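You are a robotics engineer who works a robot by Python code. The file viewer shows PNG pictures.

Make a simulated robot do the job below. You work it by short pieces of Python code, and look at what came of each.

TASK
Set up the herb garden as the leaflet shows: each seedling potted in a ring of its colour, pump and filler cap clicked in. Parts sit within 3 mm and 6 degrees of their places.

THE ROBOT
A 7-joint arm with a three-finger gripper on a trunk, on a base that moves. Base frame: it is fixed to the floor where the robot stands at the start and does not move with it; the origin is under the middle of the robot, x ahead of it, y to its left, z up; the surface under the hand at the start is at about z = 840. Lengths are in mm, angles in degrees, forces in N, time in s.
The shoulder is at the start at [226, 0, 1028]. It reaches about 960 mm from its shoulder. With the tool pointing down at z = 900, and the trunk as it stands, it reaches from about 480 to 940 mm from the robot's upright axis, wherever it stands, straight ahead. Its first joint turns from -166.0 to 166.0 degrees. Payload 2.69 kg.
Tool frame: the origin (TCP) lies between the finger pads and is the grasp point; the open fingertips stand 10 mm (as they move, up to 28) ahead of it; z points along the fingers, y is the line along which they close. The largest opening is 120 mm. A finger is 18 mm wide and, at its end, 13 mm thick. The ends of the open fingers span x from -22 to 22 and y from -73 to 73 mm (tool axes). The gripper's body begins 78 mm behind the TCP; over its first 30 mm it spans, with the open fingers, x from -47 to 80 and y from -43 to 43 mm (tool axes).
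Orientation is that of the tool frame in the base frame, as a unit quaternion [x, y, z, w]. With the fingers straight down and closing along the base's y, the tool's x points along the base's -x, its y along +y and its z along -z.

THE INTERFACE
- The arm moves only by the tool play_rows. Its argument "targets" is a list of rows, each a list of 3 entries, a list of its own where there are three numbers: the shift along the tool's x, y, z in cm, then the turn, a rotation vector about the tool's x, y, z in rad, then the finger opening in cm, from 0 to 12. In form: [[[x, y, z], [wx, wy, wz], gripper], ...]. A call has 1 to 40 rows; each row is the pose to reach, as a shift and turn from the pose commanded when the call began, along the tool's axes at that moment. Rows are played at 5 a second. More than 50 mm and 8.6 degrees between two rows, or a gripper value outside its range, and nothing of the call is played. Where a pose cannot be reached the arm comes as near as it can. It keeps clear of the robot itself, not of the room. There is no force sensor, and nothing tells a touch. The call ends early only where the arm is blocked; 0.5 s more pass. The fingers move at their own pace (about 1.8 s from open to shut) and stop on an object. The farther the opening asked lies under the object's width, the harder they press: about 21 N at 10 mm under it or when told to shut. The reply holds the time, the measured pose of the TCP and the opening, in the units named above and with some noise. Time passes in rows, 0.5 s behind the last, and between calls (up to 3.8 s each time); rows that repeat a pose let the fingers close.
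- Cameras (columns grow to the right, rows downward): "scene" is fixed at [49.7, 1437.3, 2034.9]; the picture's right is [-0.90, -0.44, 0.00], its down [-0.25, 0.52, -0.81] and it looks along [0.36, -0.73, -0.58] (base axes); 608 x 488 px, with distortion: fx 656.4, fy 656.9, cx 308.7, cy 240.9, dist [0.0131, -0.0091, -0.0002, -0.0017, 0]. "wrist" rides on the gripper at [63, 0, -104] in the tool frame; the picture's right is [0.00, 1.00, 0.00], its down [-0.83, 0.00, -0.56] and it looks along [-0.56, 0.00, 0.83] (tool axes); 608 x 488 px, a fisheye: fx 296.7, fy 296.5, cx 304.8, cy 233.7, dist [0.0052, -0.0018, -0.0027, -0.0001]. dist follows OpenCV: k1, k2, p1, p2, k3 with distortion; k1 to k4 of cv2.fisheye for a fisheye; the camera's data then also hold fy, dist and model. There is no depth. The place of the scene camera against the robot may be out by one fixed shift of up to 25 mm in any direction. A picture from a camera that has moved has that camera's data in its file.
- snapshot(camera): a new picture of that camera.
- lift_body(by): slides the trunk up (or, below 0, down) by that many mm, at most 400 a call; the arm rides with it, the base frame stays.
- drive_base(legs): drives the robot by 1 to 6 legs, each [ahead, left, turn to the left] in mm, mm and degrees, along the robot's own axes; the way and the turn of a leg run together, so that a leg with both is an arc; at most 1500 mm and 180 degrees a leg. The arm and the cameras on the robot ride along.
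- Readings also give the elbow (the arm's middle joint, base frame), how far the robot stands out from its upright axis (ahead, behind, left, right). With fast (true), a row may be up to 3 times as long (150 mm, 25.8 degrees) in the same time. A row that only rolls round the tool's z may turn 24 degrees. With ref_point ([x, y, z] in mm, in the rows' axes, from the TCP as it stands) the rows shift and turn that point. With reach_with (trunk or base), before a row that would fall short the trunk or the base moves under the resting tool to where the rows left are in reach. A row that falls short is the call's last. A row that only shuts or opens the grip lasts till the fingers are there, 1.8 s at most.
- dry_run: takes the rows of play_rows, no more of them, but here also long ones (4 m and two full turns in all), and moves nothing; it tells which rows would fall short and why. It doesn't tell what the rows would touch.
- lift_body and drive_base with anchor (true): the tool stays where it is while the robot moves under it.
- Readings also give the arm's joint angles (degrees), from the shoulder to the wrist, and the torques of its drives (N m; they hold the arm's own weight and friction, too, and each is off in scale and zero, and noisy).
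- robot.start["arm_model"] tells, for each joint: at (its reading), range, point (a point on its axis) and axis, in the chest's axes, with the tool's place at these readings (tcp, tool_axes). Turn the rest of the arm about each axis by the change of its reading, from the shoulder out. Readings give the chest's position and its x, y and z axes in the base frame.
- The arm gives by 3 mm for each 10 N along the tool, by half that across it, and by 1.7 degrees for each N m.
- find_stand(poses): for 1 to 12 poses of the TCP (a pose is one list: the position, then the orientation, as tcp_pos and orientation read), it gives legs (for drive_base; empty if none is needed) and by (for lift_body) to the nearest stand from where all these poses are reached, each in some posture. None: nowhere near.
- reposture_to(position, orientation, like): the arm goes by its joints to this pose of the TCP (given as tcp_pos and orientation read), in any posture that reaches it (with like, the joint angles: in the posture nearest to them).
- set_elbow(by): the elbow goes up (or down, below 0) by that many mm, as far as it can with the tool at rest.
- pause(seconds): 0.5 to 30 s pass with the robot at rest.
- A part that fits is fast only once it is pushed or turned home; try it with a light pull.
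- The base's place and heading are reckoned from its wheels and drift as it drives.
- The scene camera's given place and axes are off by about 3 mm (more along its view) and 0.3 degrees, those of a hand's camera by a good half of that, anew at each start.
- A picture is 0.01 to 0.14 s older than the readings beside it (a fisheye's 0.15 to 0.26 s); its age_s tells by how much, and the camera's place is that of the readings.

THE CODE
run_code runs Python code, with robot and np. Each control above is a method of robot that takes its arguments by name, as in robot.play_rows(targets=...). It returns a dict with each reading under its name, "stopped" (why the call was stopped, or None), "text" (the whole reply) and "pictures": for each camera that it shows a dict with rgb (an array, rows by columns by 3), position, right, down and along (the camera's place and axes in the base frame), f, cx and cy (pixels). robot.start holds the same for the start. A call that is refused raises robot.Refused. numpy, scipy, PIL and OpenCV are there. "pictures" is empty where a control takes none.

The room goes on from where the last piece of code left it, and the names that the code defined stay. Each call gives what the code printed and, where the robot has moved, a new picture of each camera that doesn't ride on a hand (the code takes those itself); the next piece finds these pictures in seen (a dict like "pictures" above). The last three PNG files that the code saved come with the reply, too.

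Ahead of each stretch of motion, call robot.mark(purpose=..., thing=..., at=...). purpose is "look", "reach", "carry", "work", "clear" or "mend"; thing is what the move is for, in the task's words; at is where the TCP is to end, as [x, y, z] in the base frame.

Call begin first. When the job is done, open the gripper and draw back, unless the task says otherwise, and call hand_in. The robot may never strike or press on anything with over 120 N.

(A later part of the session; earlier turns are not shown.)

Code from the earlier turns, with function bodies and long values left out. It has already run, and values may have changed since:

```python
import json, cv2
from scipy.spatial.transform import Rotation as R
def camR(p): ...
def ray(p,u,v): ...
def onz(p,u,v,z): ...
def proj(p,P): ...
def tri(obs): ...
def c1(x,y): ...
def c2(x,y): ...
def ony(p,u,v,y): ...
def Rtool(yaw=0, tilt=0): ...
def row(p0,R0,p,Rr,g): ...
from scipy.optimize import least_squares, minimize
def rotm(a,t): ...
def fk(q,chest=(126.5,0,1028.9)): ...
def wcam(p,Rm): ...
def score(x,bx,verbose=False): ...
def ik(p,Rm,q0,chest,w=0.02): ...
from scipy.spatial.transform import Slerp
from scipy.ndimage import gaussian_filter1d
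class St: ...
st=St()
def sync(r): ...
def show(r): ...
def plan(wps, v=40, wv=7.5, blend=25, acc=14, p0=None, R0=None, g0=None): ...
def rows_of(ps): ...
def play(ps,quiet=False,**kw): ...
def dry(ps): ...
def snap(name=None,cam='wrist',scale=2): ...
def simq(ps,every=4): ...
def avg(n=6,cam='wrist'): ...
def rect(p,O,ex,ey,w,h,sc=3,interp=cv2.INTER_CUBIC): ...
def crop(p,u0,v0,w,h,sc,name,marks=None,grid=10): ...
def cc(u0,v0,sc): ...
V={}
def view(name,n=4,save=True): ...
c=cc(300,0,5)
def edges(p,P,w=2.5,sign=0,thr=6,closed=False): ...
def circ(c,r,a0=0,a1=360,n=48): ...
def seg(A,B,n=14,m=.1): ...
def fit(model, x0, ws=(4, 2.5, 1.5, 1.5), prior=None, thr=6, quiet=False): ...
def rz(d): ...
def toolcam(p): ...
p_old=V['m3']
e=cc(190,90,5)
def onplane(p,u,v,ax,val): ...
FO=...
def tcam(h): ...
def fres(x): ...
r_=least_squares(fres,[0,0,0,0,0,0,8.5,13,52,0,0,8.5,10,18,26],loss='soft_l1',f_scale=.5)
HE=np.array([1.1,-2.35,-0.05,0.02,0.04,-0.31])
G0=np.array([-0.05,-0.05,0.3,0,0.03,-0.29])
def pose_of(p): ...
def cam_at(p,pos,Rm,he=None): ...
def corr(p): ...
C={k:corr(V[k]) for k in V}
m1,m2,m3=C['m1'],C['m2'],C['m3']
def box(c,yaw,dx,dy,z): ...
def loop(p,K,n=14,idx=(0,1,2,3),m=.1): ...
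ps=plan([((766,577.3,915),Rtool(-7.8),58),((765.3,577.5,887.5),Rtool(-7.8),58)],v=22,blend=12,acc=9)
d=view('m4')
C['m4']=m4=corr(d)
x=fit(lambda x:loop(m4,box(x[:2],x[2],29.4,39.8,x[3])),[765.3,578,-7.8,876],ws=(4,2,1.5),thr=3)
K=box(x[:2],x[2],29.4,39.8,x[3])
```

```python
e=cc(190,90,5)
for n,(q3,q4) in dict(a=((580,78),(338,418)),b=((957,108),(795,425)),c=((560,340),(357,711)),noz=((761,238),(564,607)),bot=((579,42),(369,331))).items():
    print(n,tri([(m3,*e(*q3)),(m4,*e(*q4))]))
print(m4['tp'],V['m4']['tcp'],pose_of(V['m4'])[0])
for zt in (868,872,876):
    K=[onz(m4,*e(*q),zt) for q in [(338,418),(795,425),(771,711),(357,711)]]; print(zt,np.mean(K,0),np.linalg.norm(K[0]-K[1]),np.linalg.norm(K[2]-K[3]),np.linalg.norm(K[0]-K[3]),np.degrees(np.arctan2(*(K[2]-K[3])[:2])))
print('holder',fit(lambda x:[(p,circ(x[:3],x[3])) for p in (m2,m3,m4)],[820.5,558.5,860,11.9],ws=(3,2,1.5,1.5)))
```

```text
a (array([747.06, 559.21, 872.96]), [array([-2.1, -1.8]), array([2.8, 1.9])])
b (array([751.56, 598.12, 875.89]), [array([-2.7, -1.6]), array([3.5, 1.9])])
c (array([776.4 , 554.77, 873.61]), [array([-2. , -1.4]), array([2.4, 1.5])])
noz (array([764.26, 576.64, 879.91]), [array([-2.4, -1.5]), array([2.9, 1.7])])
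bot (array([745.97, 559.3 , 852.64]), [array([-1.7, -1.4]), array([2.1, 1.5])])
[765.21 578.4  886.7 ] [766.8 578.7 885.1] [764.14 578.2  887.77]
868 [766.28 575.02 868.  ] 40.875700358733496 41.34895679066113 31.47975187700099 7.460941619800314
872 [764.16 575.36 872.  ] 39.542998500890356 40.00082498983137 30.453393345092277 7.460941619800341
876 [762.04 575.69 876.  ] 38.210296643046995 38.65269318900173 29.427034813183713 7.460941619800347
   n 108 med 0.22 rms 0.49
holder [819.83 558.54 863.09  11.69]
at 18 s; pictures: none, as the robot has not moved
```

```python
def grip(g,n=0): return play([(st.p.copy(),st.R,g)]*(1+n))
r=grip(25,1); d=view('m5'); C['m5']=m5=corr(d); print(pose_of(d)[0],st.p)
crop(m5,190,90,240,240,5,'a')
for k in ('m2','m3','m4','m5'):
    p=cam_at(V[k],V[k]['cmd'][0],V[k]['cmd'][1].as_matrix()); print(k,'cmd',V[k]['cmd'][0],'read',V[k]['tcp']-V[k]['cmd'][0],'snap',pose_of(V[k])[0]-V[k]['cmd'][0])
    print('   ',fit(lambda x:[(p,circ([x[0],x[1],860],x[2]))],[820.5,558.5,11.9],ws=(5,3,2,1.5),quiet=True), fit(lambda x:[(p,circ([x[0],x[1],893],r_)) for r_ in x[2:]],[765,489,12.4,21.4],ws=(5,3,2,1.5),quiet=True))
```

```text
t 19.2 tcp [766.7, 579.2, 885.4] err [ 1.4  1.7 -2.1] rot [-0.24 -0.21 -0.11] open 39.5 stopped None
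  q [-14.0, 96.7, -85.1, 63.7, 93.7, -97.6, 86.1] tau [0.38, 23.82, 10.3, 2.54, 0.12, 0.03, 0.0] base [90.9, 120.1, 0.2] chest [218.4, 118.6, 1028.6]
[764.06 578.6  888.08] [765.3 577.5 887.5]
m2 cmd [ 785.  520. 1000.] read [-1.3  1.  -0.5] snap [-0.4   0.29 -0.59]
    [821.33 556.23  14.4 ] [766.06 488.5   12.43  21.51]
Traceback (most recent call last):
  File "code27", line 6, in <module>
    p=cam_at(V[k],V[k]['cmd'][0],V[k]['cmd'][1].as_matrix()); print(k,'cmd',V[k]['cmd'][0],'read',V[k]['tcp']-V[k]['cmd'][0],'snap',pose_of(V[k])[0]-V[k]['cmd'][0])
                  ~~~~^^^^^^^
KeyError: 'cmd'
at 19 s; pictures: scene, v.png, a.png
```

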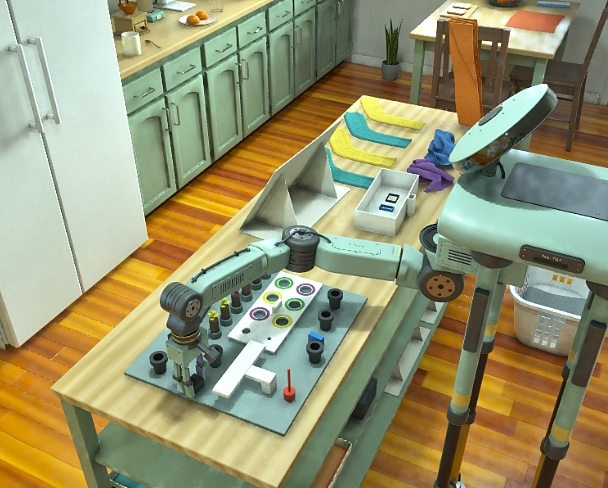

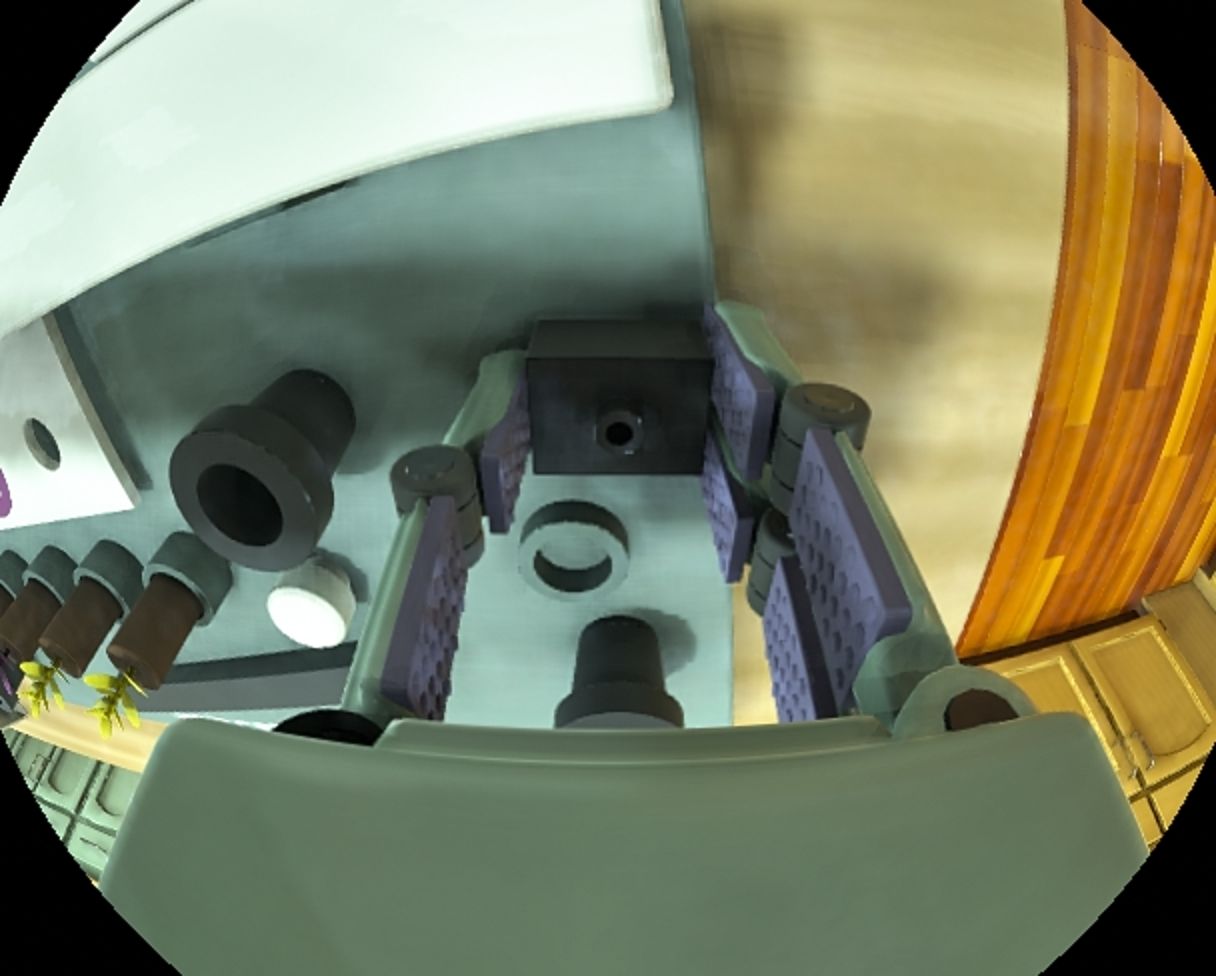

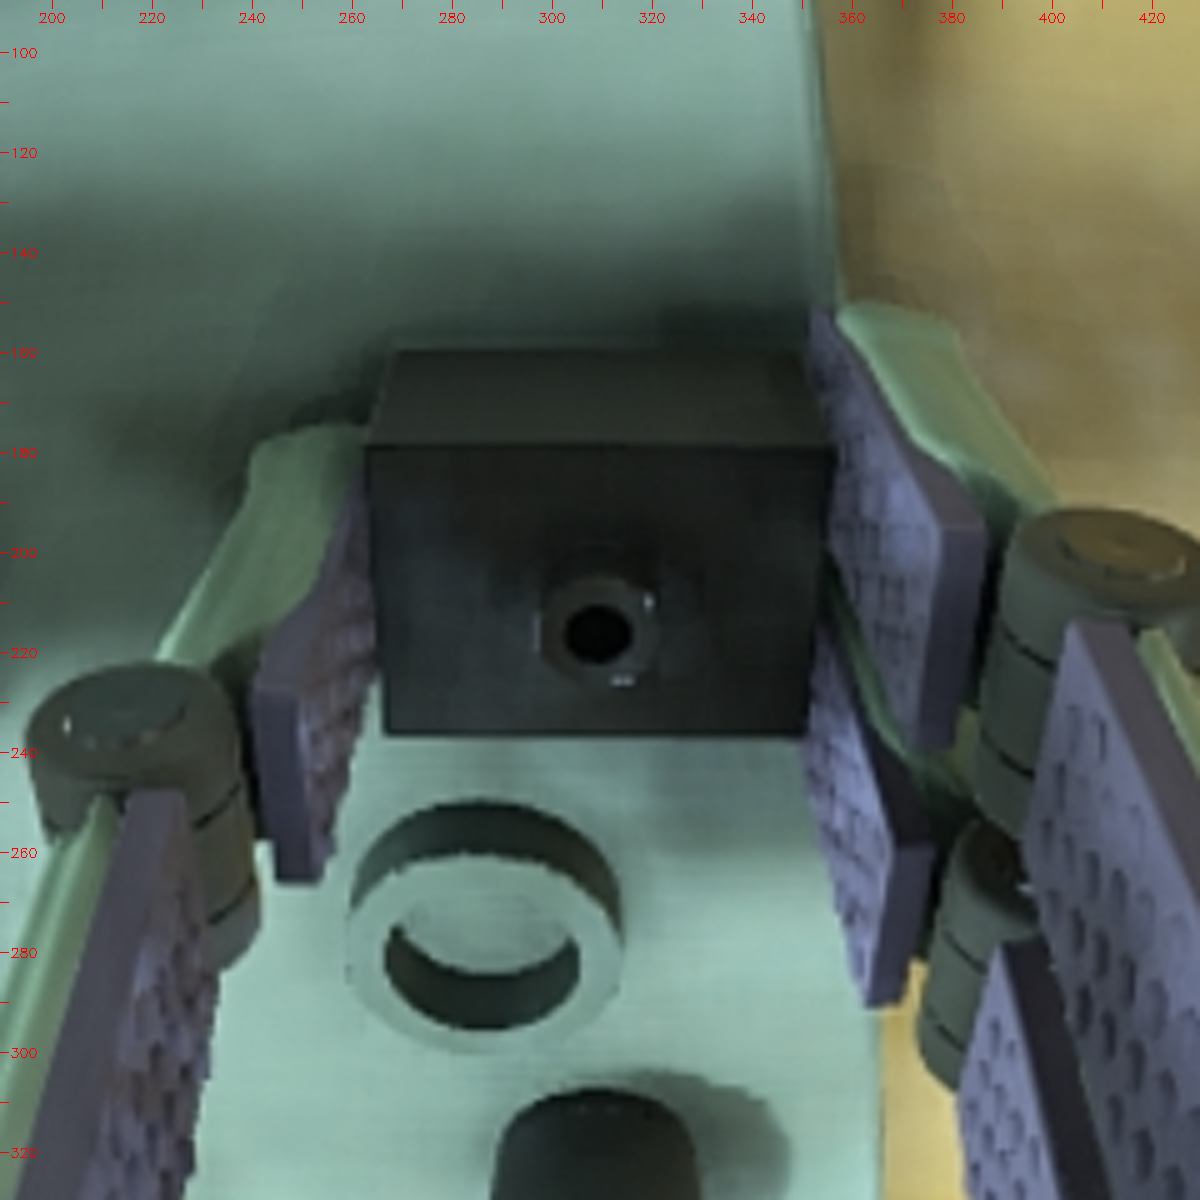

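```python
V['m3']['cmd']=p_old['cmd']
def corr(p):
    if 'lin' not in p: p['lin']=p['rgb'].astype(float)
    return cam_at(p,*pose_of(p))
C={k:corr(V[k]) for k in V}; m1,m2,m3,m4,m5=[C['m%d'%i] for i in range(1,6)]
for k in ('m2','m3','m4','m5'):
    print(k,'cmd',V[k]['cmd'][0],'read',V[k]['tcp']-V[k]['cmd'][0],'snap',pose_of(V[k])[0]-V[k]['cmd'][0],np.degrees((R.from_matrix(pose_of(V[k])[1])*V[k]['cmd'][1].inv()).as_rotvec()))
    p=C[k]; print('   ',fit(lambda x:[(p,circ([x[0],x[1],893],r_)) for r_ in x[2:]],[765,489,12.4,21.4],ws=(5,3,2,1.5),quiet=True),fit(lambda x:[(p,circ([x[0],x[1],860],x[2]))],[749,366,11.4],ws=(4,3,2,1.5),quiet=True))
print('potC',fit(lambda x:[(p,circ(x[:3],r_)) for p in (m3,m5) for r_ in (x[3],x[4])],[765,489,893,12.4,21.5],ws=(3,2,1.5,1.5)))
print('holder',fit(lambda x:[(p,circ(x[:3],r_)) for p in (m3,m5) for r_ in x[3:]],[821.5,558.5,860,11.9,16],ws=(3,2,1.5,1.5)))
for n,(q3,q4) in dict(a=((580,78),(366,446)),b=((957,108),(836,448)),c=((560,340),(385,736)),noz=((761,238),(598,634)),bot=((579,42),(394,351))).items():
    print(n,tri([(m3,*e(*q3)),(m5,*e(*q4))]))
def intool(p): 
    d=dict(p); t=tcam(HE)
    for k in ('position','right','down','along'): d[k]=t[k]
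    return d
t5=intool(m5)
for z in (14,16,18):
    K=[onz(t5,*e(*q),z) for q in [(366,446),(836,448),(810,737),(385,736)]]; print(z,np.mean(K,0),np.linalg.norm(K[0]-K[1]),np.linalg.norm(K[2]-K[3]),np.linalg.norm(K[0]-K[3]),np.degrees(np.arctan2(*(K[2]-K[3])[:2])), onplane(t5,*e(394,351),0,K[0][0]))
```

```text
m2 cmd [ 785.  520. 1000.] read [-1.3  1.  -0.5] snap [-0.4   0.29 -0.59] [-0.19  0.36 -0.02]
    [764.88 488.49  12.4   21.46] [749.26 364.55  11.47]
m3 cmd [787.2 557.4 928. ] read [ 0.   1.2 -0.8] snap [ 0.08  2.07 -1.48] [-0.16  0.09  0.06]
    [765.11 488.4   12.52  21.49] [748.89 363.28  11.62]
m4 cmd [765.3 577.5 887.5] read [ 1.5  1.2 -2.4] snap [-1.16  0.7   0.27] [-0.24  0.06 -0.15]
    [762.75 486.56  12.34  21.23] [746.81 361.92  11.49]
m5 cmd [765.3 577.5 887.5] read [ 1.4  1.7 -2.1] snap [-1.24  1.1   0.58] [-0.25  0.05 -0.15]
    [765.65 484.13  12.76  21.91] [748.25 362.02   7.88]
   n 108 med 0.2 rms 0.5
potC [764.47 489.5  895.09  12.32  21.14]
   n 159 med 0.62 rms 0.78
holder [819.32 558.5  863.26  11.58  16.51]
a (array([747.72, 560.49, 874.73]), [array([-0.2, -0.2]), array([0.3, 0.2])])
b (array([752.62, 600.26, 875.34]), [array([0.5, 0.2]), array([-0.6, -0.2])])
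c (array([776.31, 556.39, 876.59]), [array([0.2, 0.1]), array([-0.2, -0.1])])
noz (array([764.62, 578.12, 882.  ]), [array([0.4, 0.2]), array([-0.4, -0.2])])
bot (array([746.84, 560.47, 852.55]), [array([-0.1, -0.1]), array([0.1, 0.1])])
14 [-1.65  0.08 14.  ] 40.791914097472954 41.30579047234157 30.450454552450527 0.15328793344062347 [ 13.52 -20.64  38.63]
16 [-2.76  0.12 16.  ] 41.483009634914254 42.005592089831474 30.966345353847405 0.15328793344060074 [ 12.66 -20.95  41.05]
18 [-3.87  0.17 18.  ] 42.17410517235555 42.705393707321385 31.48223615524426 0.15328793344059785 [ 11.81 -21.26  43.47]
at 19 s; pictures: none, as the robot has not moved
```

```python
def plan(wps,v=45,wv=8,blend=30,acc=14,tail=(.45,.12,.02),p0=None,R0=None,g0=None,head=(.5,)):
    P=[st.p if p0 is None else np.array(p0,float)]; Q=[st.R if R0 is None else R0]; Gs=[st.g if g0 is None else g0]
    for p,r_,g in wps:
        P.append(P[-1] if p is None else np.array(p,float)); Q.append(Q[-1] if r_ is None else r_); Gs.append(Gs[-1] if g is None else g)
    L=[max(np.linalg.norm(P[i+1]-P[i]),np.degrees((Q[i].inv()*Q[i+1]).magnitude())*v/wv,1e-3) for i in range(len(wps))]
    cs=np.r_[0,np.cumsum(L)]; n=max(int(cs[-1]),8); sd=np.linspace(0,cs[-1],n+1); ds=cs[-1]/n
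    Pd=np.stack([np.interp(sd,cs,np.array(P)[:,k]) for k in range(3)],1)
    if blend and len(wps)>1:
        m=min(n,int(2*blend/ds)+1); Pe=np.r_[2*Pd[0]-Pd[m:0:-1],Pd,2*Pd[-1]-Pd[-2:-m-2:-1]]
        Pd=gaussian_filter1d(Pe,blend/2/ds,axis=0,mode='nearest')[m:m+n+1]; Pd[-1]=P[-1]
    for N in range(0,200):
        k=np.arange(1,N+1); sp=np.r_[np.array(head)*min(acc,v),np.minimum(v,np.minimum(k,k[::-1])*acc),np.array(tail)*min(acc,v)]
        if sp.sum()>=cs[-1]-1e-6: break
    ss=np.clip(np.cumsum(sp)/sp.sum()*cs[-1],0,cs[-1])
    sl=Slerp(cs,R.concatenate(Q))
    return [(np.array([np.interp(x,sd,Pd[:,k]) for k in range(3)]),sl(x),float(np.interp(x,cs,Gs))) for x in ss]
def look(name,save=True):
    C[name]=corr(view(name,save=save)); print(name,'snap-cmd',C[name]['tp']-st.p,np.degrees((R.from_matrix(C[name]['tR'])*st.R.inv()).as_rotvec())); return C[name]
robot.mark(purpose='carry',thing='pump',at=[645,-445,885])
ps=plan([((765,577,965),None,None),((750,470,1010),None,None),((690,-230,1020),Rtool(4),None)]); print(len(ps),dry(ps))
r=play(ps); t1=look('t1')
```

```text
26 every row is in reach
t 24.6 tcp [689.9, -229.5, 1018.2] err [-0.1  0.5 -1.8] rot [-0.11 -0.    0.01] open 39.5 stopped None
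  q [90.9, 106.2, -72.1, 90.8, 107.0, -106.9, 1.1] tau [0.06, 18.79, 10.96, 0.7, 0.12, -0.1, 0.0] base [90.9, 120.1, 0.2] chest [218.4, 118.5, 1029.1]
t1 snap-cmd [0.76 0.88 0.93] [-0.13 -0.03 -0.12]
at 25 s; pictures: scene, v.png
```

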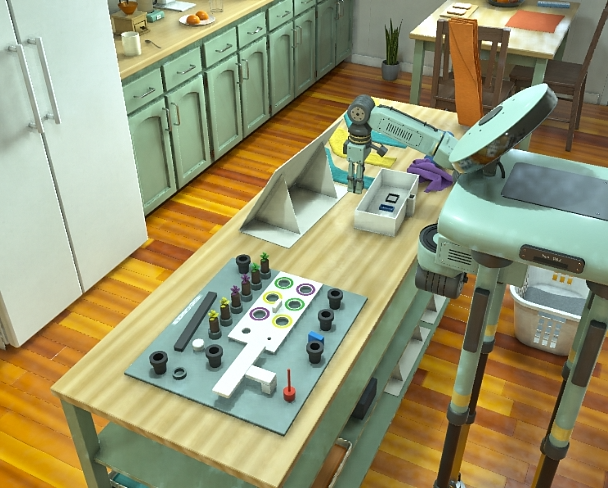

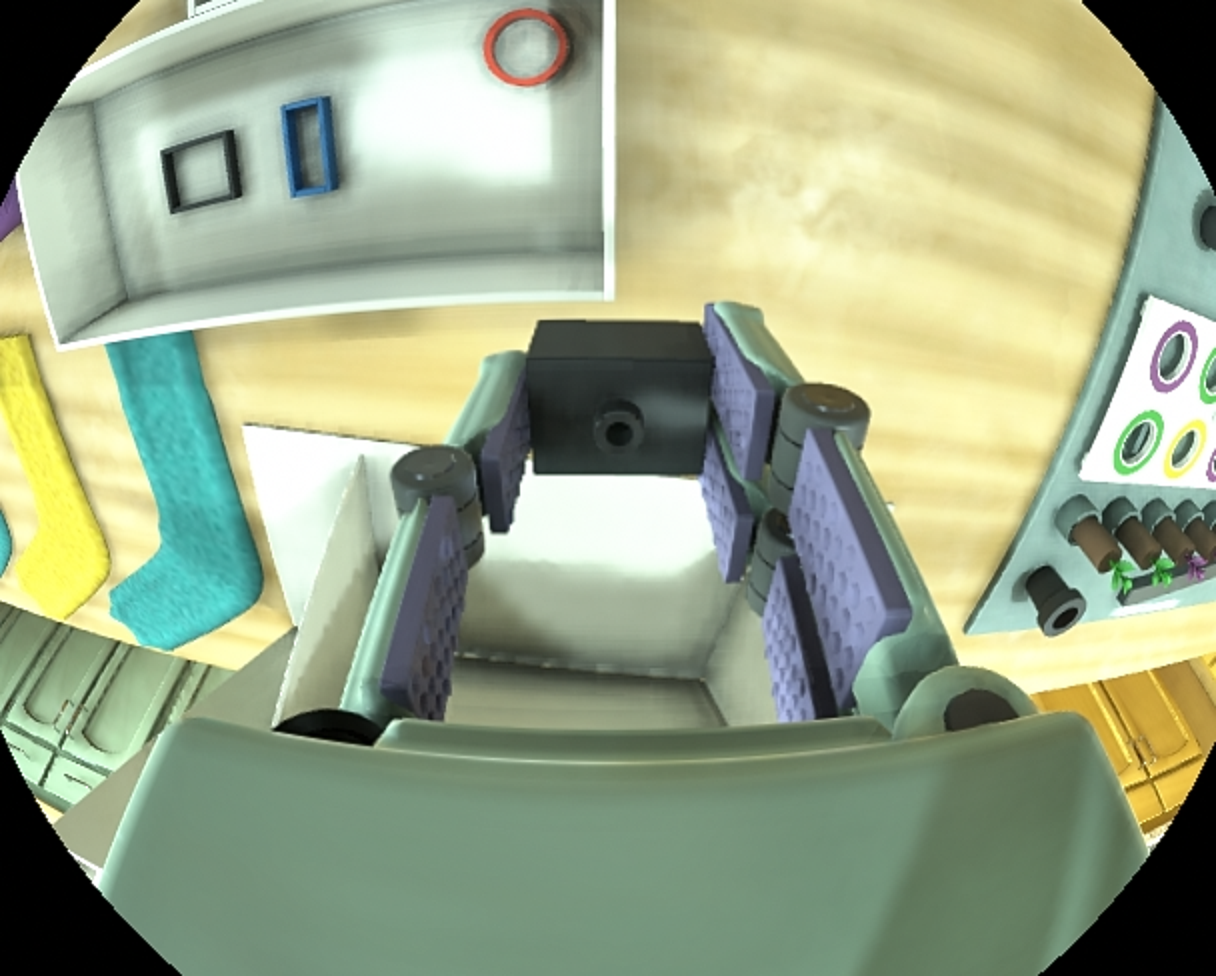

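```python
print([onz(t1,u/2,v/2,857) for u,v in [(161,151),(232,130),(236,199),(171,213)]])
cf=np.mean([onz(t1,u/2,v/2,857) for u,v in [(161,151),(232,130),(236,199),(171,213)]],0); print(cf)
ps=plan([((cf[0]+6,cf[1]+50,985),None,None),((cf[0],cf[1],950),Rtool(4),None)]); print(len(ps),dry(ps))
r=play(ps); t2=look('t2')
crop(t1,60,0,260,180,5,'a'); crop(t2,230,30,260,180,5,'b')
```

```text
[array([ 627.51, -468.24,  857.  ]), array([ 624.21, -419.26,  857.  ]), array([ 660.02, -419.89,  857.  ]), array([ 662.45, -465.53,  857.  ])]
[ 643.55 -443.23  857.  ]
12 every row is in reach
t 27.2 tcp [643.1, -442.5, 951.3] err [-0.45  0.73  1.3 ] rot [-0.11 -0.    0.01] open 39.5 stopped None
  q [89.3, 102.1, -83.8, 57.4, 96.9, -101.5, -34.4] tau [0.24, 23.56, 9.7, 2.06, 0.1, 0.04, -0.01] base [90.9, 120.1, 0.2] chest [219.6, 117.6, 1029.1]
t2 snap-cmd [-0.14  0.07 -0.51] [-0.16 -0.   -0.2 ]
at 27 s; pictures: scene, v.png, a.png, b.png
```

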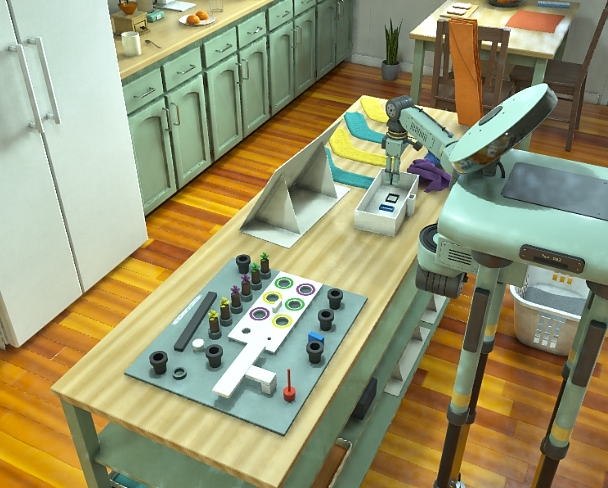

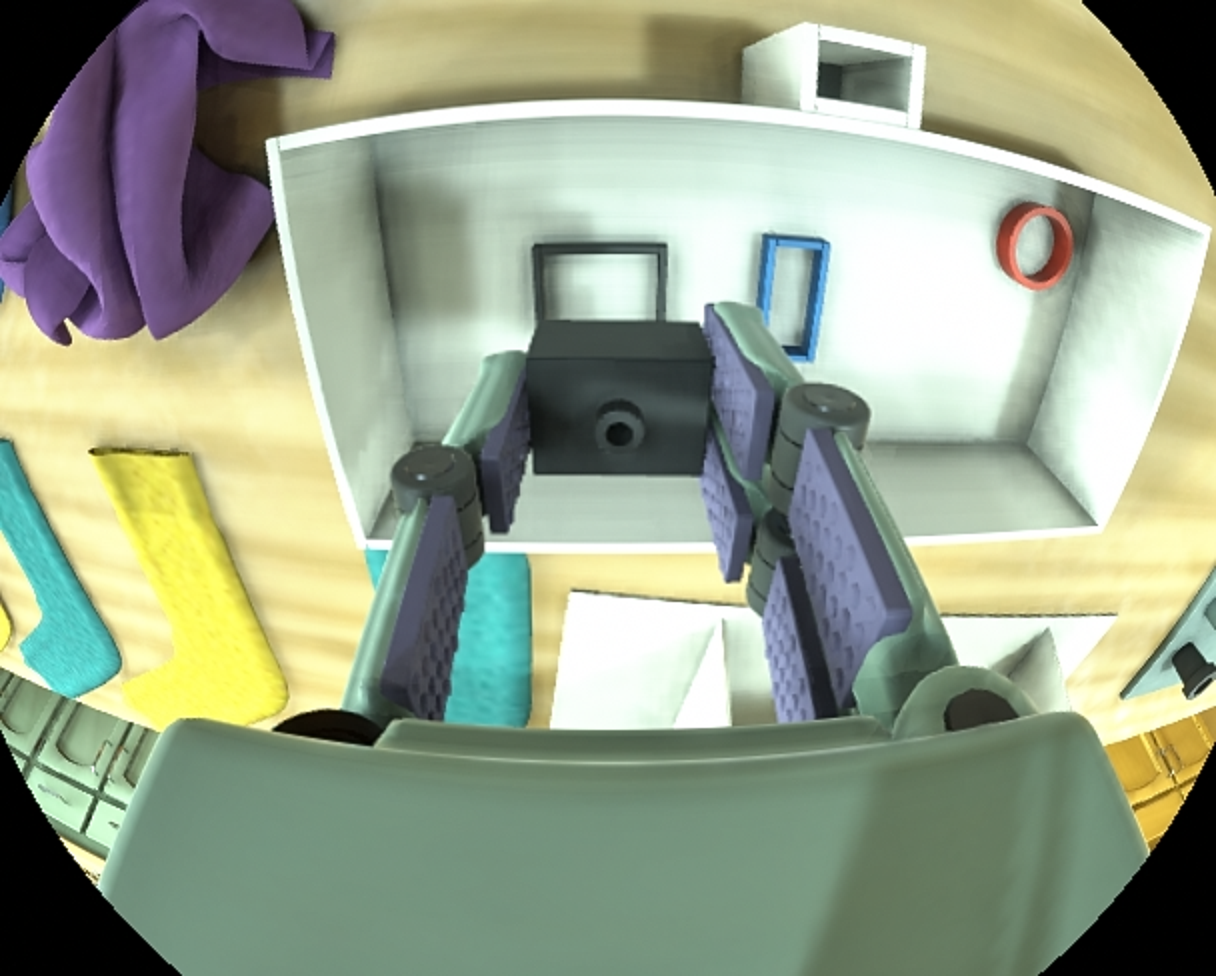

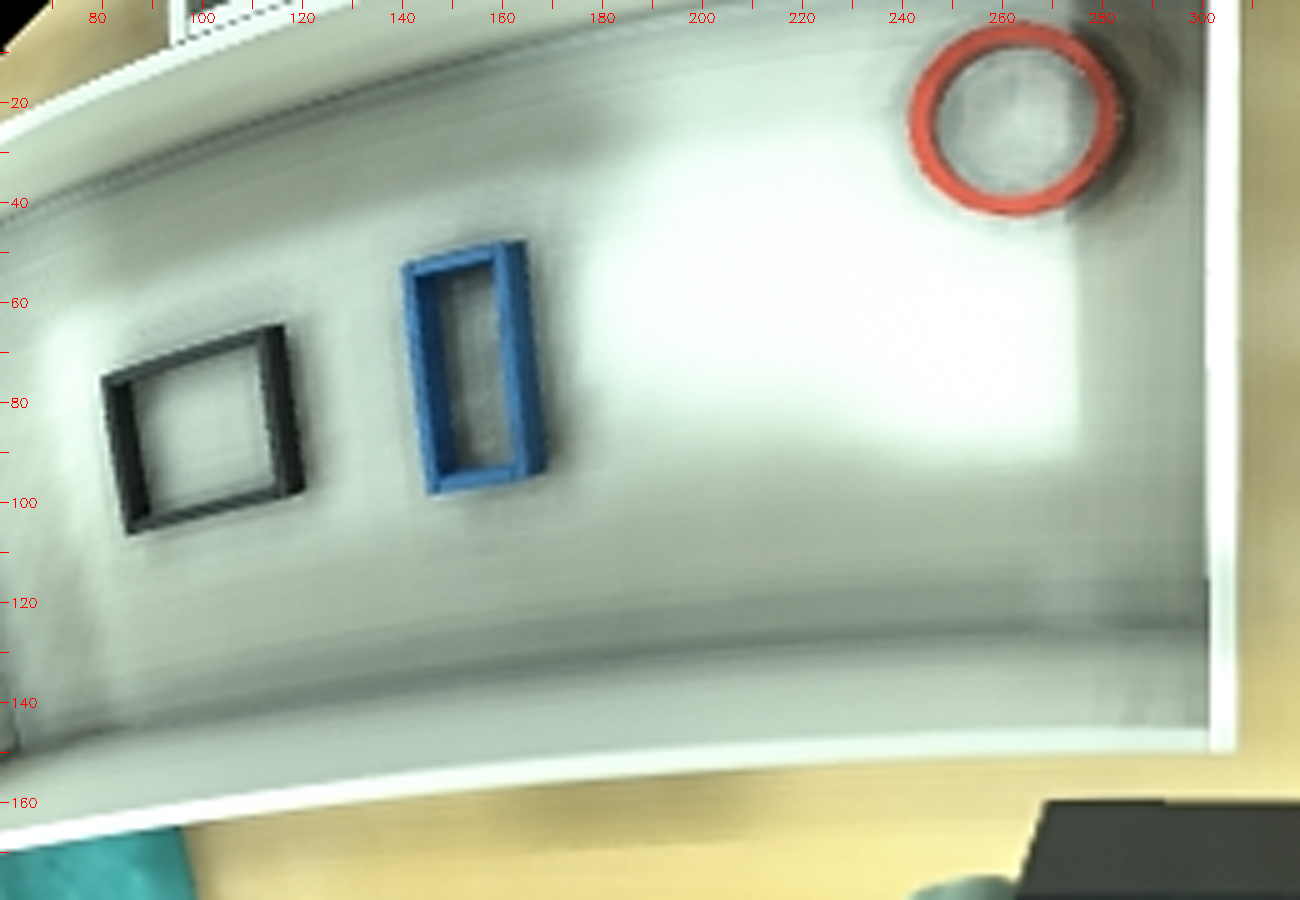

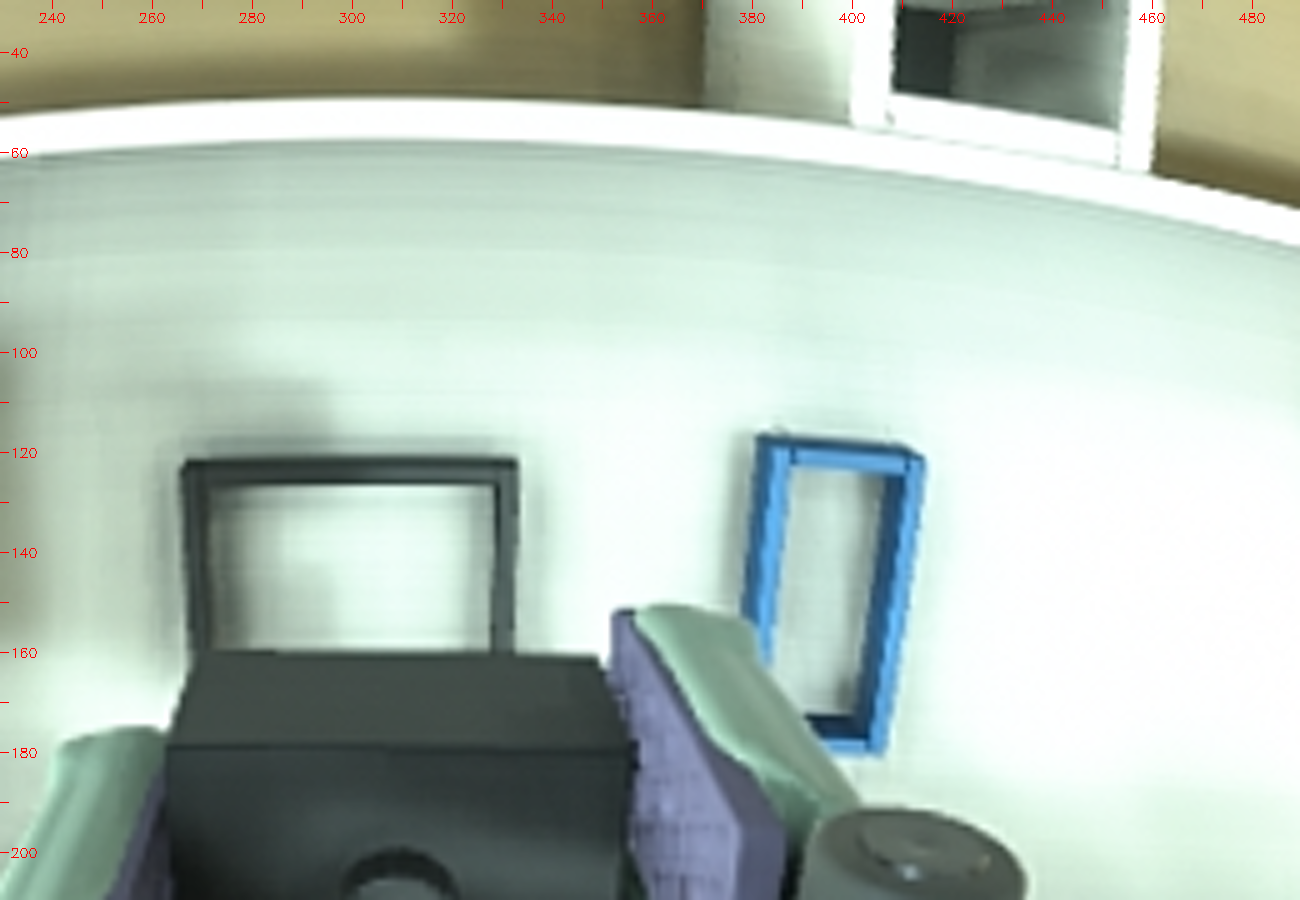

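```python
a=cc(60,0,5); b=cc(230,30,5)
for n,(q1,q2) in dict(frameNL=((102,378),(180,464)),frameInNR=((259,343),(494,486)),blueNL=((402,267),(769,443)),blueNR=((505,243),(925,459)),blueFR=((530,478),(884,756))).items():
    print(n,tri([(t1,*a(*q1)),(t2,*b(*q2))]))
print('rimFL',tri([(t1,*a(1237,752)),(t2,552,266)]),'rimFR',tri([(t1,28.5,175.5),(t2,181,274.5)]))
def mk(p,polys):
    m=np.zeros((488,608),np.uint8)
    for q in polys: cv2.fillPoly(m,[np.array(q,np.int32)],1)
    p['mask']=m>0
hand=[(0,356),(165,350),(194,260),(192,224),(218,216),(236,172),(262,170),(265,156),(350,156),(352,147),(384,149),(402,188),(438,195),(440,225),(480,330),(608,356),(608,488),(0,488)]
mk(t1,[hand]); mk(t2,[hand])
def tankrim(x,cams,wall=None):
    cx,cy,yaw,z,dx,dy,wl=x[:7]; o=[]
    for p in cams: o+=loop(p,box([cx,cy],yaw,dx,dy,z),n=24,m=.04)+loop(p,box([cx,cy],yaw,dx-2*wl,dy-2*wl,z),n=24,m=.04)
    return o
K=[onz(t2,u,v,908) for u,v in [(132.5,70),(607,114),(552,266),(181,274.5)]]; print(K)
```

```text
frameNL (array([ 626.16, -474.1 ,  850.78]), [array([ 0.2, -0.7]), array([-0.4,  1.1])])
frameInNR (array([ 626.23, -430.54,  849.54]), [array([ 0. , -0.3]), array([-0.1,  0.4])])
blueNL (array([ 615.39, -393.42,  851.75]), [array([ 0.1, -0.5]), array([-0.2,  0.7])])
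blueNR (array([ 613.82, -370.37,  852.33]), [array([ 0. , -0.2]), array([-0.1,  0.3])])
blueFR (array([ 660.57, -366.68,  851.94]), [array([ 0.1, -0.4]), array([-0.2,  0.5])])
rimFL (array([ 694.78, -229.32,  908.97]), [array([ 0.4, -0.9]), array([-0.3,  0.8])]) rimFR (array([ 716.58, -526.43,  910.56]), [array([ 0.4, -0.7]), array([-0.7,  1.2])])
[array([ 582.19, -538.73,  908.  ]), array([ 559.62, -237.31,  908.  ]), array([ 694.71, -227.94,  908.  ]), array([ 717.78, -527.06,  908.  ])]
at 27 s; pictures: none, as the robot has not moved
```

```python
xr=fit(lambda x:tankrim(x,[t1,t2]),[638.6,-382.7,4.2,909,136,300,3],ws=(3,2,1.2,1.2)); print('rim both',xr)
x2=fit(lambda x:tankrim(x,[t2]),xr,ws=(2,1.2,1.2),prior=[99,99,99,99,99,.001,99]); print('rim t2',x2)
def W(t,l): return np.array([t[0],t[1],0])+rz(t[2])@np.array(l,float)
def Lc(t,p): return rz(t[2]).T@(np.array(p,float)-[t[0],t[1],0])
def vis_frame(p,c,yaw,dx,dy,wl,zt,zb):
    # silhouette edges of a rectangular frame
    o=[]; cam=np.array(p['position'])
    Ko,Kob,Ki,Kib=box(c,yaw,dx+2*wl,dy+2*wl,zt),box(c,yaw,dx+2*wl,dy+2*wl,zb),box(c,yaw,dx,dy,zt),box(c,yaw,dx,dy,zb)
    for i in range(4):
        j=(i+1)%4; mid=(Ko[i]+Ko[j])/2; n=mid[:2]-np.array(c[:2]); face=np.dot(cam[:2]-mid[:2],n)>0
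        o.append((p,seg(*( (Kob[i],Kob[j]) if face else (Ko[i],Ko[j]) ),12,.2)))
        mid=(Ki[i]+Ki[j])/2; face=np.dot(cam[:2]-mid[:2],n)<0
        o.append((p,seg(*( (Kib[i],Kib[j]) if face else (Ki[i],Ki[j]) ),12,.25)))
    return o
xf=fit(lambda x:sum([vis_frame(p,x[:2],x[2],*x[3:8]) for p in (t1,t2)],[]),[642.7,-449.8,4.2,30.5,41,3,850.5,844],ws=(2,1.5,1.2,1.2)); print('frame',xf,Lc(xr,[*xf[:2],0]))
xb=fit(lambda x:sum([vis_frame(p,x[:2],x[2],*x[3:8]) for p in (t1,t2)],[]),[637.8,-380,4.2,41,16,3,852,844],ws=(2,1.5,1.2,1.2)); print('blue',xb,Lc(xr,[*xb[:2],0]))
c0=onz(t1,*a(1013,120),853); print(c0)
xred=fit(lambda x:[(t1,circ(x[:3],x[3])),(t1,circ(x[:3],x[4],200,340)),(t2,circ(x[:3],x[3],30,150)),(t2,circ(x[:3],x[4],210,330))],[*c0,18,15],ws=(2,1.5,1.2)); print('red',xred,Lc(xr,xred[:3]))
print('sock',[onz(t2,u/2-.25,v/2-.25,xr[3]) for u,v in [(819,38),(912,56),(907,111),(816,96)]])
crop(t2,380,0,100,80,12,'b')
crop(t2,230,90,320,120,4,'a',[i[1] for i in vis_frame(t2,xf[:2],xf[2],*xf[3:8])+vis_frame(t2,xb[:2],xb[2],*xb[3:8])]+[circ(xred[:3],xred[3]),circ(xred[:3],xred[4])])
```

```text
n 251 med 0.21 rms 0.45
rim both [ 638.94 -384.4     4.26  907.73  136.89  300.31    3.97]
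   n 148 med 0.16 rms 0.27
rim t2 [ 638.38 -384.47    4.22  907.69  135.69  300.31    3.98]
   n 160 med 0.22 rms 0.3
frame [ 643.14 -449.24    4.09   31.96   41.      2.86  851.5   844.26] [ -0.63 -64.98   0.  ]
   n 154 med 0.12 rms 0.2
blue [ 638.14 -379.82    4.24   42.83   17.62    2.5   853.34  843.03] [-0.46  4.63  0.  ]
[ 596.66 -274.95  853.  ]
   n 188 med 0.22 rms 0.38
red [ 596.35 -275.    850.45   18.43   13.69] [-34.34 112.27 850.45]
sock [array([ 552.54, -402.8 ,  907.73]), array([ 550.63, -377.95,  907.73]), array([ 565.51, -377.2 ,  907.73]), array([ 567.47, -401.78,  907.73])]
at 27 s; pictures: b.png, a.png
```

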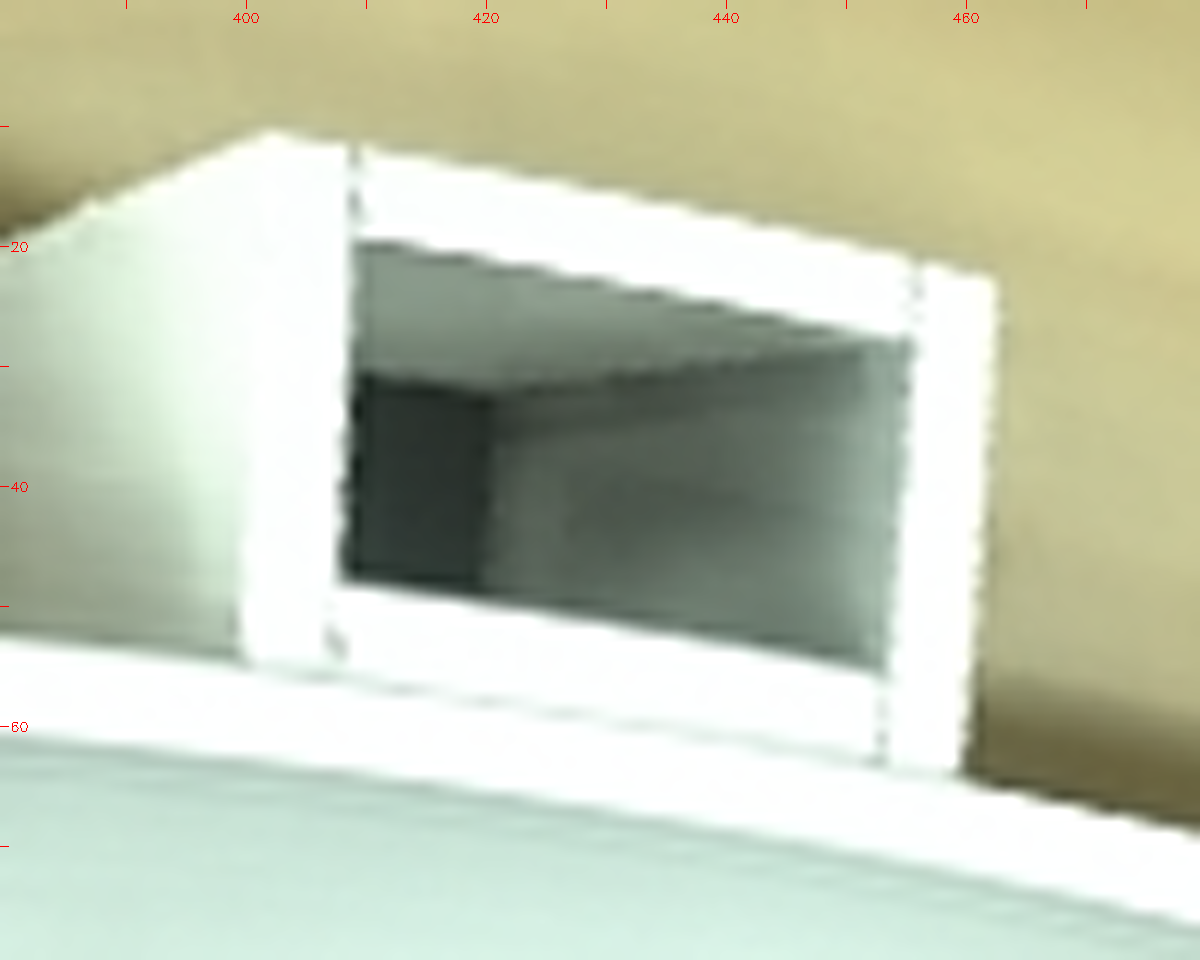

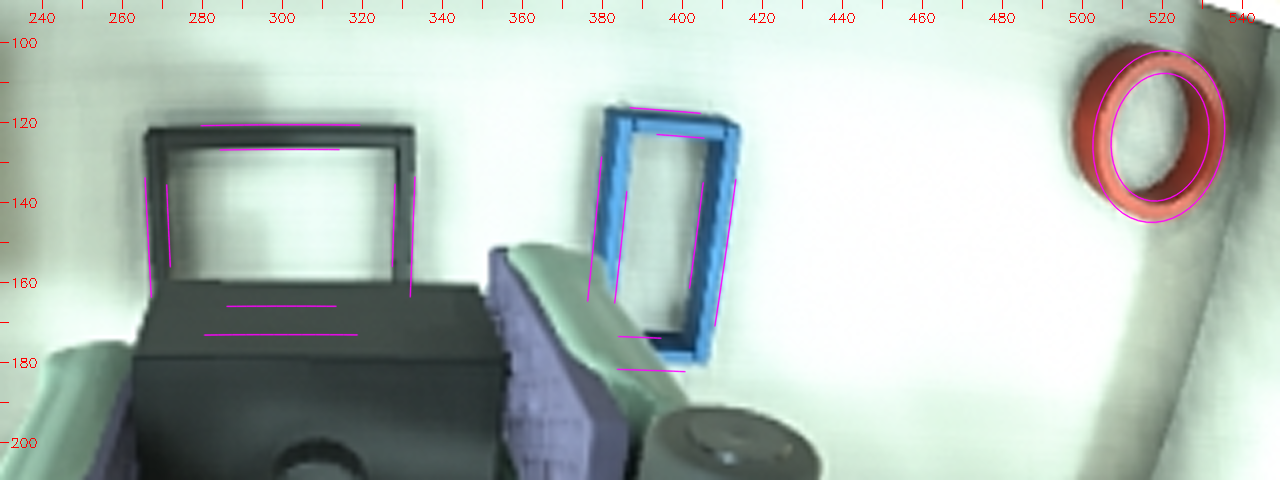

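```python
TK=np.array([638.7,-384.4,4.2])
ps=plan([((642.6,-449,925),Rtool(4.3),None),((642.6,-449.2,896),Rtool(4.3),None)],v=25,acc=10,blend=12)
r=play(ps); t3=look('t3',save=False); mk(t3,[hand])
crop(t3,235,115,150,130,8,'a')
```

```text
t 28.9 tcp [642.9, -449.1, 896.2] err [0.3 0.1 0.2] rot [ 0.   -0.11  0.06] open 39.5 stopped None
  q [90.3, 97.3, -84.7, 59.8, 93.6, -98.0, -34.3] tau [0.29, 23.98, 9.87, 2.37, 0.01, 0.01, 0.04] base [90.9, 120.1, 0.2] chest [219.6, 117.7, 1029.1]
t3 snap-cmd [-1.13  0.88  0.29] [-0.16 -0.    0.09]
at 29 s; pictures: scene, a.png
```

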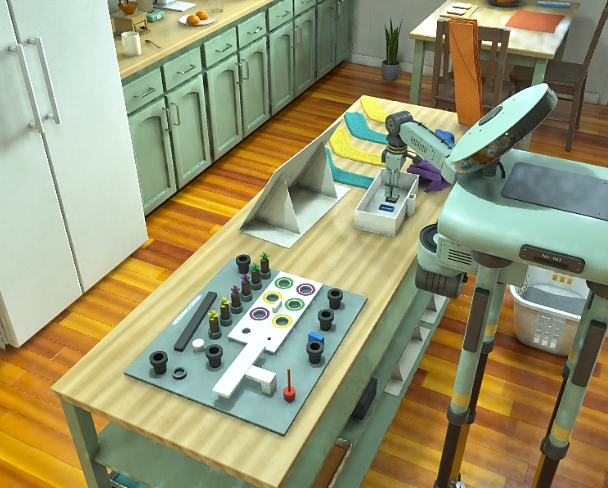

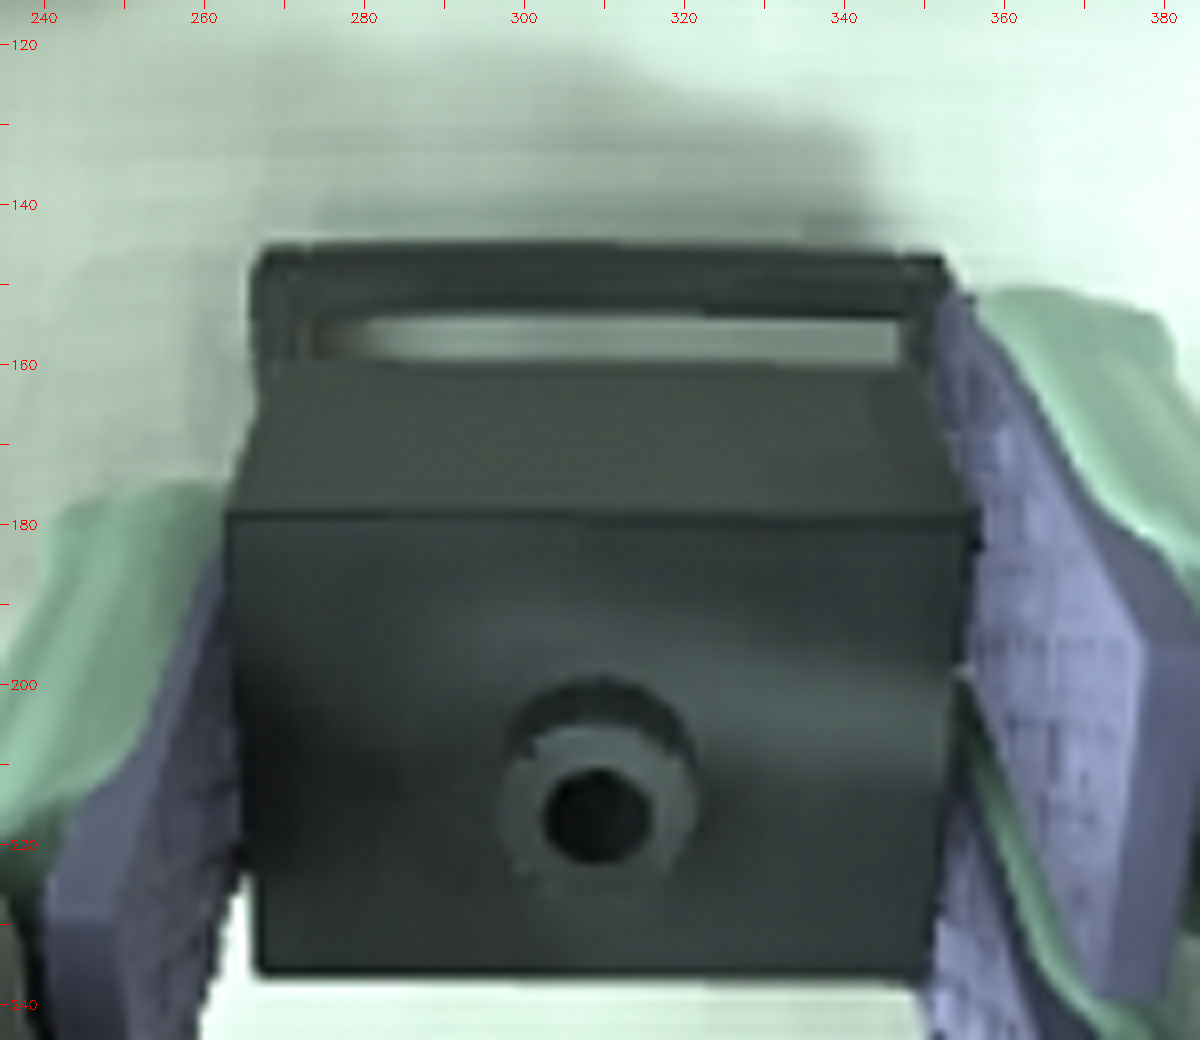

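```python
g=cc(235,115,8); tt=intool(t3); tt.pop('mask',None)
# tank depth from the rim size in this picture
x3=fit(lambda x:tankrim(x,[t3]),x2,ws=(4,2,1.2,1.2),prior=[99,99,99,99,.001,.001,99]); print('rim t3',x3, 'frame by rim',W(x3,Lc(xr,[*xf[:2],0])))
def pumpm(x):
    K=box(x[:2],x[2],x[5],40,x[3]); Kb=box(x[:2],x[2],x[5],40,x[4])
    return [(tt,seg(K[2],K[3],20)),(tt,seg(K[0],K[1],20)),(tt,seg(Kb[2],Kb[3],20)),(tt,seg(K[3],Kb[3],10,.15)),(tt,seg(K[0],K[3],8,.03)[:2]),(tt,seg(K[1],K[2],12,.03))]
for zt in (11,12,13):
    Kt=[onz(tt,*g(*q),zt) for q in [(227,514),(977,520),(932,980),(255,973)]]
    kb=[onplane(tt,*g(*q),0,(Kt[0][0]+Kt[1][0])/2) for q in [(270,359),(917,367)]]
    print(zt,np.array(Kt).round(1).tolist(),np.array(kb).round(1).tolist())
for zf in (851.5,853):
    zz=t3['tp'][2]-zf
    print(zf,zz,'inner near',[onz(tt,*g(*q),zz).round(1) for q in [(400,314),(897,318)]],'outer bottom',[onz(tt,*g(*q),zz+7.2).round(1) for q in [(262,248),(940,256)]],'outer left top',onz(tt,*g(249,330),zz))
```

```text
n 112 med 0.13 rms 0.32
rim t3 [ 638.37 -382.82    4.38  907.72  135.69  300.31    3.94] frame by rim [ 642.7  -447.66    0.  ]
11 [[14.8, -19.8, 11.0], [14.7, 19.8, 11.0], [-14.8, 19.9, 11.0], [-14.5, -20.1, 11.0]] [[14.8, -20.3, 35.6], [14.8, 19.8, 35.0]]
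12 [[14.4, -20.0, 12.0], [14.3, 20.0, 12.0], [-15.5, 20.1, 12.0], [-15.2, -20.3, 12.0]] [[14.3, -20.4, 36.8], [14.3, 20.0, 36.2]]
13 [[13.9, -20.1, 13.0], [13.9, 20.2, 13.0], [-16.2, 20.3, 13.0], [-15.9, -20.4, 13.0]] [[13.9, -20.6, 38.0], [13.9, 20.2, 37.4]]
851.5 44.7898137632244 inner near [array([ 14.6, -12.7,  44.8]), array([14.7, 19.8, 44.8])] outer bottom [array([ 17.1, -22.6,  52. ]), array([16.9, 23.6, 52. ])] outer left top [ 13.59 -22.75  44.79]
853 43.2898137632244 inner near [array([ 15.1, -12.6,  43.3]), array([15.2, 19.6, 43.3])] outer bottom [array([ 17.6, -22.4,  50.5]), array([17.4, 23.4, 50.5])] outer left top [ 14.1  -22.54  43.29]
at 29 s; pictures: none, as the robot has not moved
```

```python
robot.mark(purpose='work',thing='pump',at=[643,-448.6,877])
x0,y0=643.0,-448.55
ps=[(np.array([x0,y0,z]),st.R,st.g) for z in (893,889.5,886,883,881,880.3,880.3)]
r=play(ps); t4=look('t4',save=False); mk(t4,[hand])
crop(t4,235,115,150,130,8,'a')
x4=fit(lambda x:tankrim(x,[t4]),x3,ws=(4,2,1.2,1.2),prior=[99,99,99,99,.001,.001,99]); print('rim t4',x4)
```

```text
t 30.4 tcp [642.4, -447.0, 881.7] err [-0.6   1.55  1.4 ] rot [ 0.   -0.11  0.06] open 39.5 stopped None
  q [90.8, 96.8, -86.3, 60.7, 94.2, -96.3, -34.0] tau [0.56, 22.53, 8.91, 2.24, 0.06, -0.22, -0.03] base [90.9, 120.1, 0.2] chest [217.6, 118.6, 1028.7]
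t4 snap-cmd [-0.48  0.6   2.78] [-0.12 -0.08 -0.01]
   n 76 med 0.16 rms 0.44
rim t4 [ 638.25 -379.43    4.28  910.19  135.69  300.31    3.91]
at 30 s; pictures: scene, a.png
```

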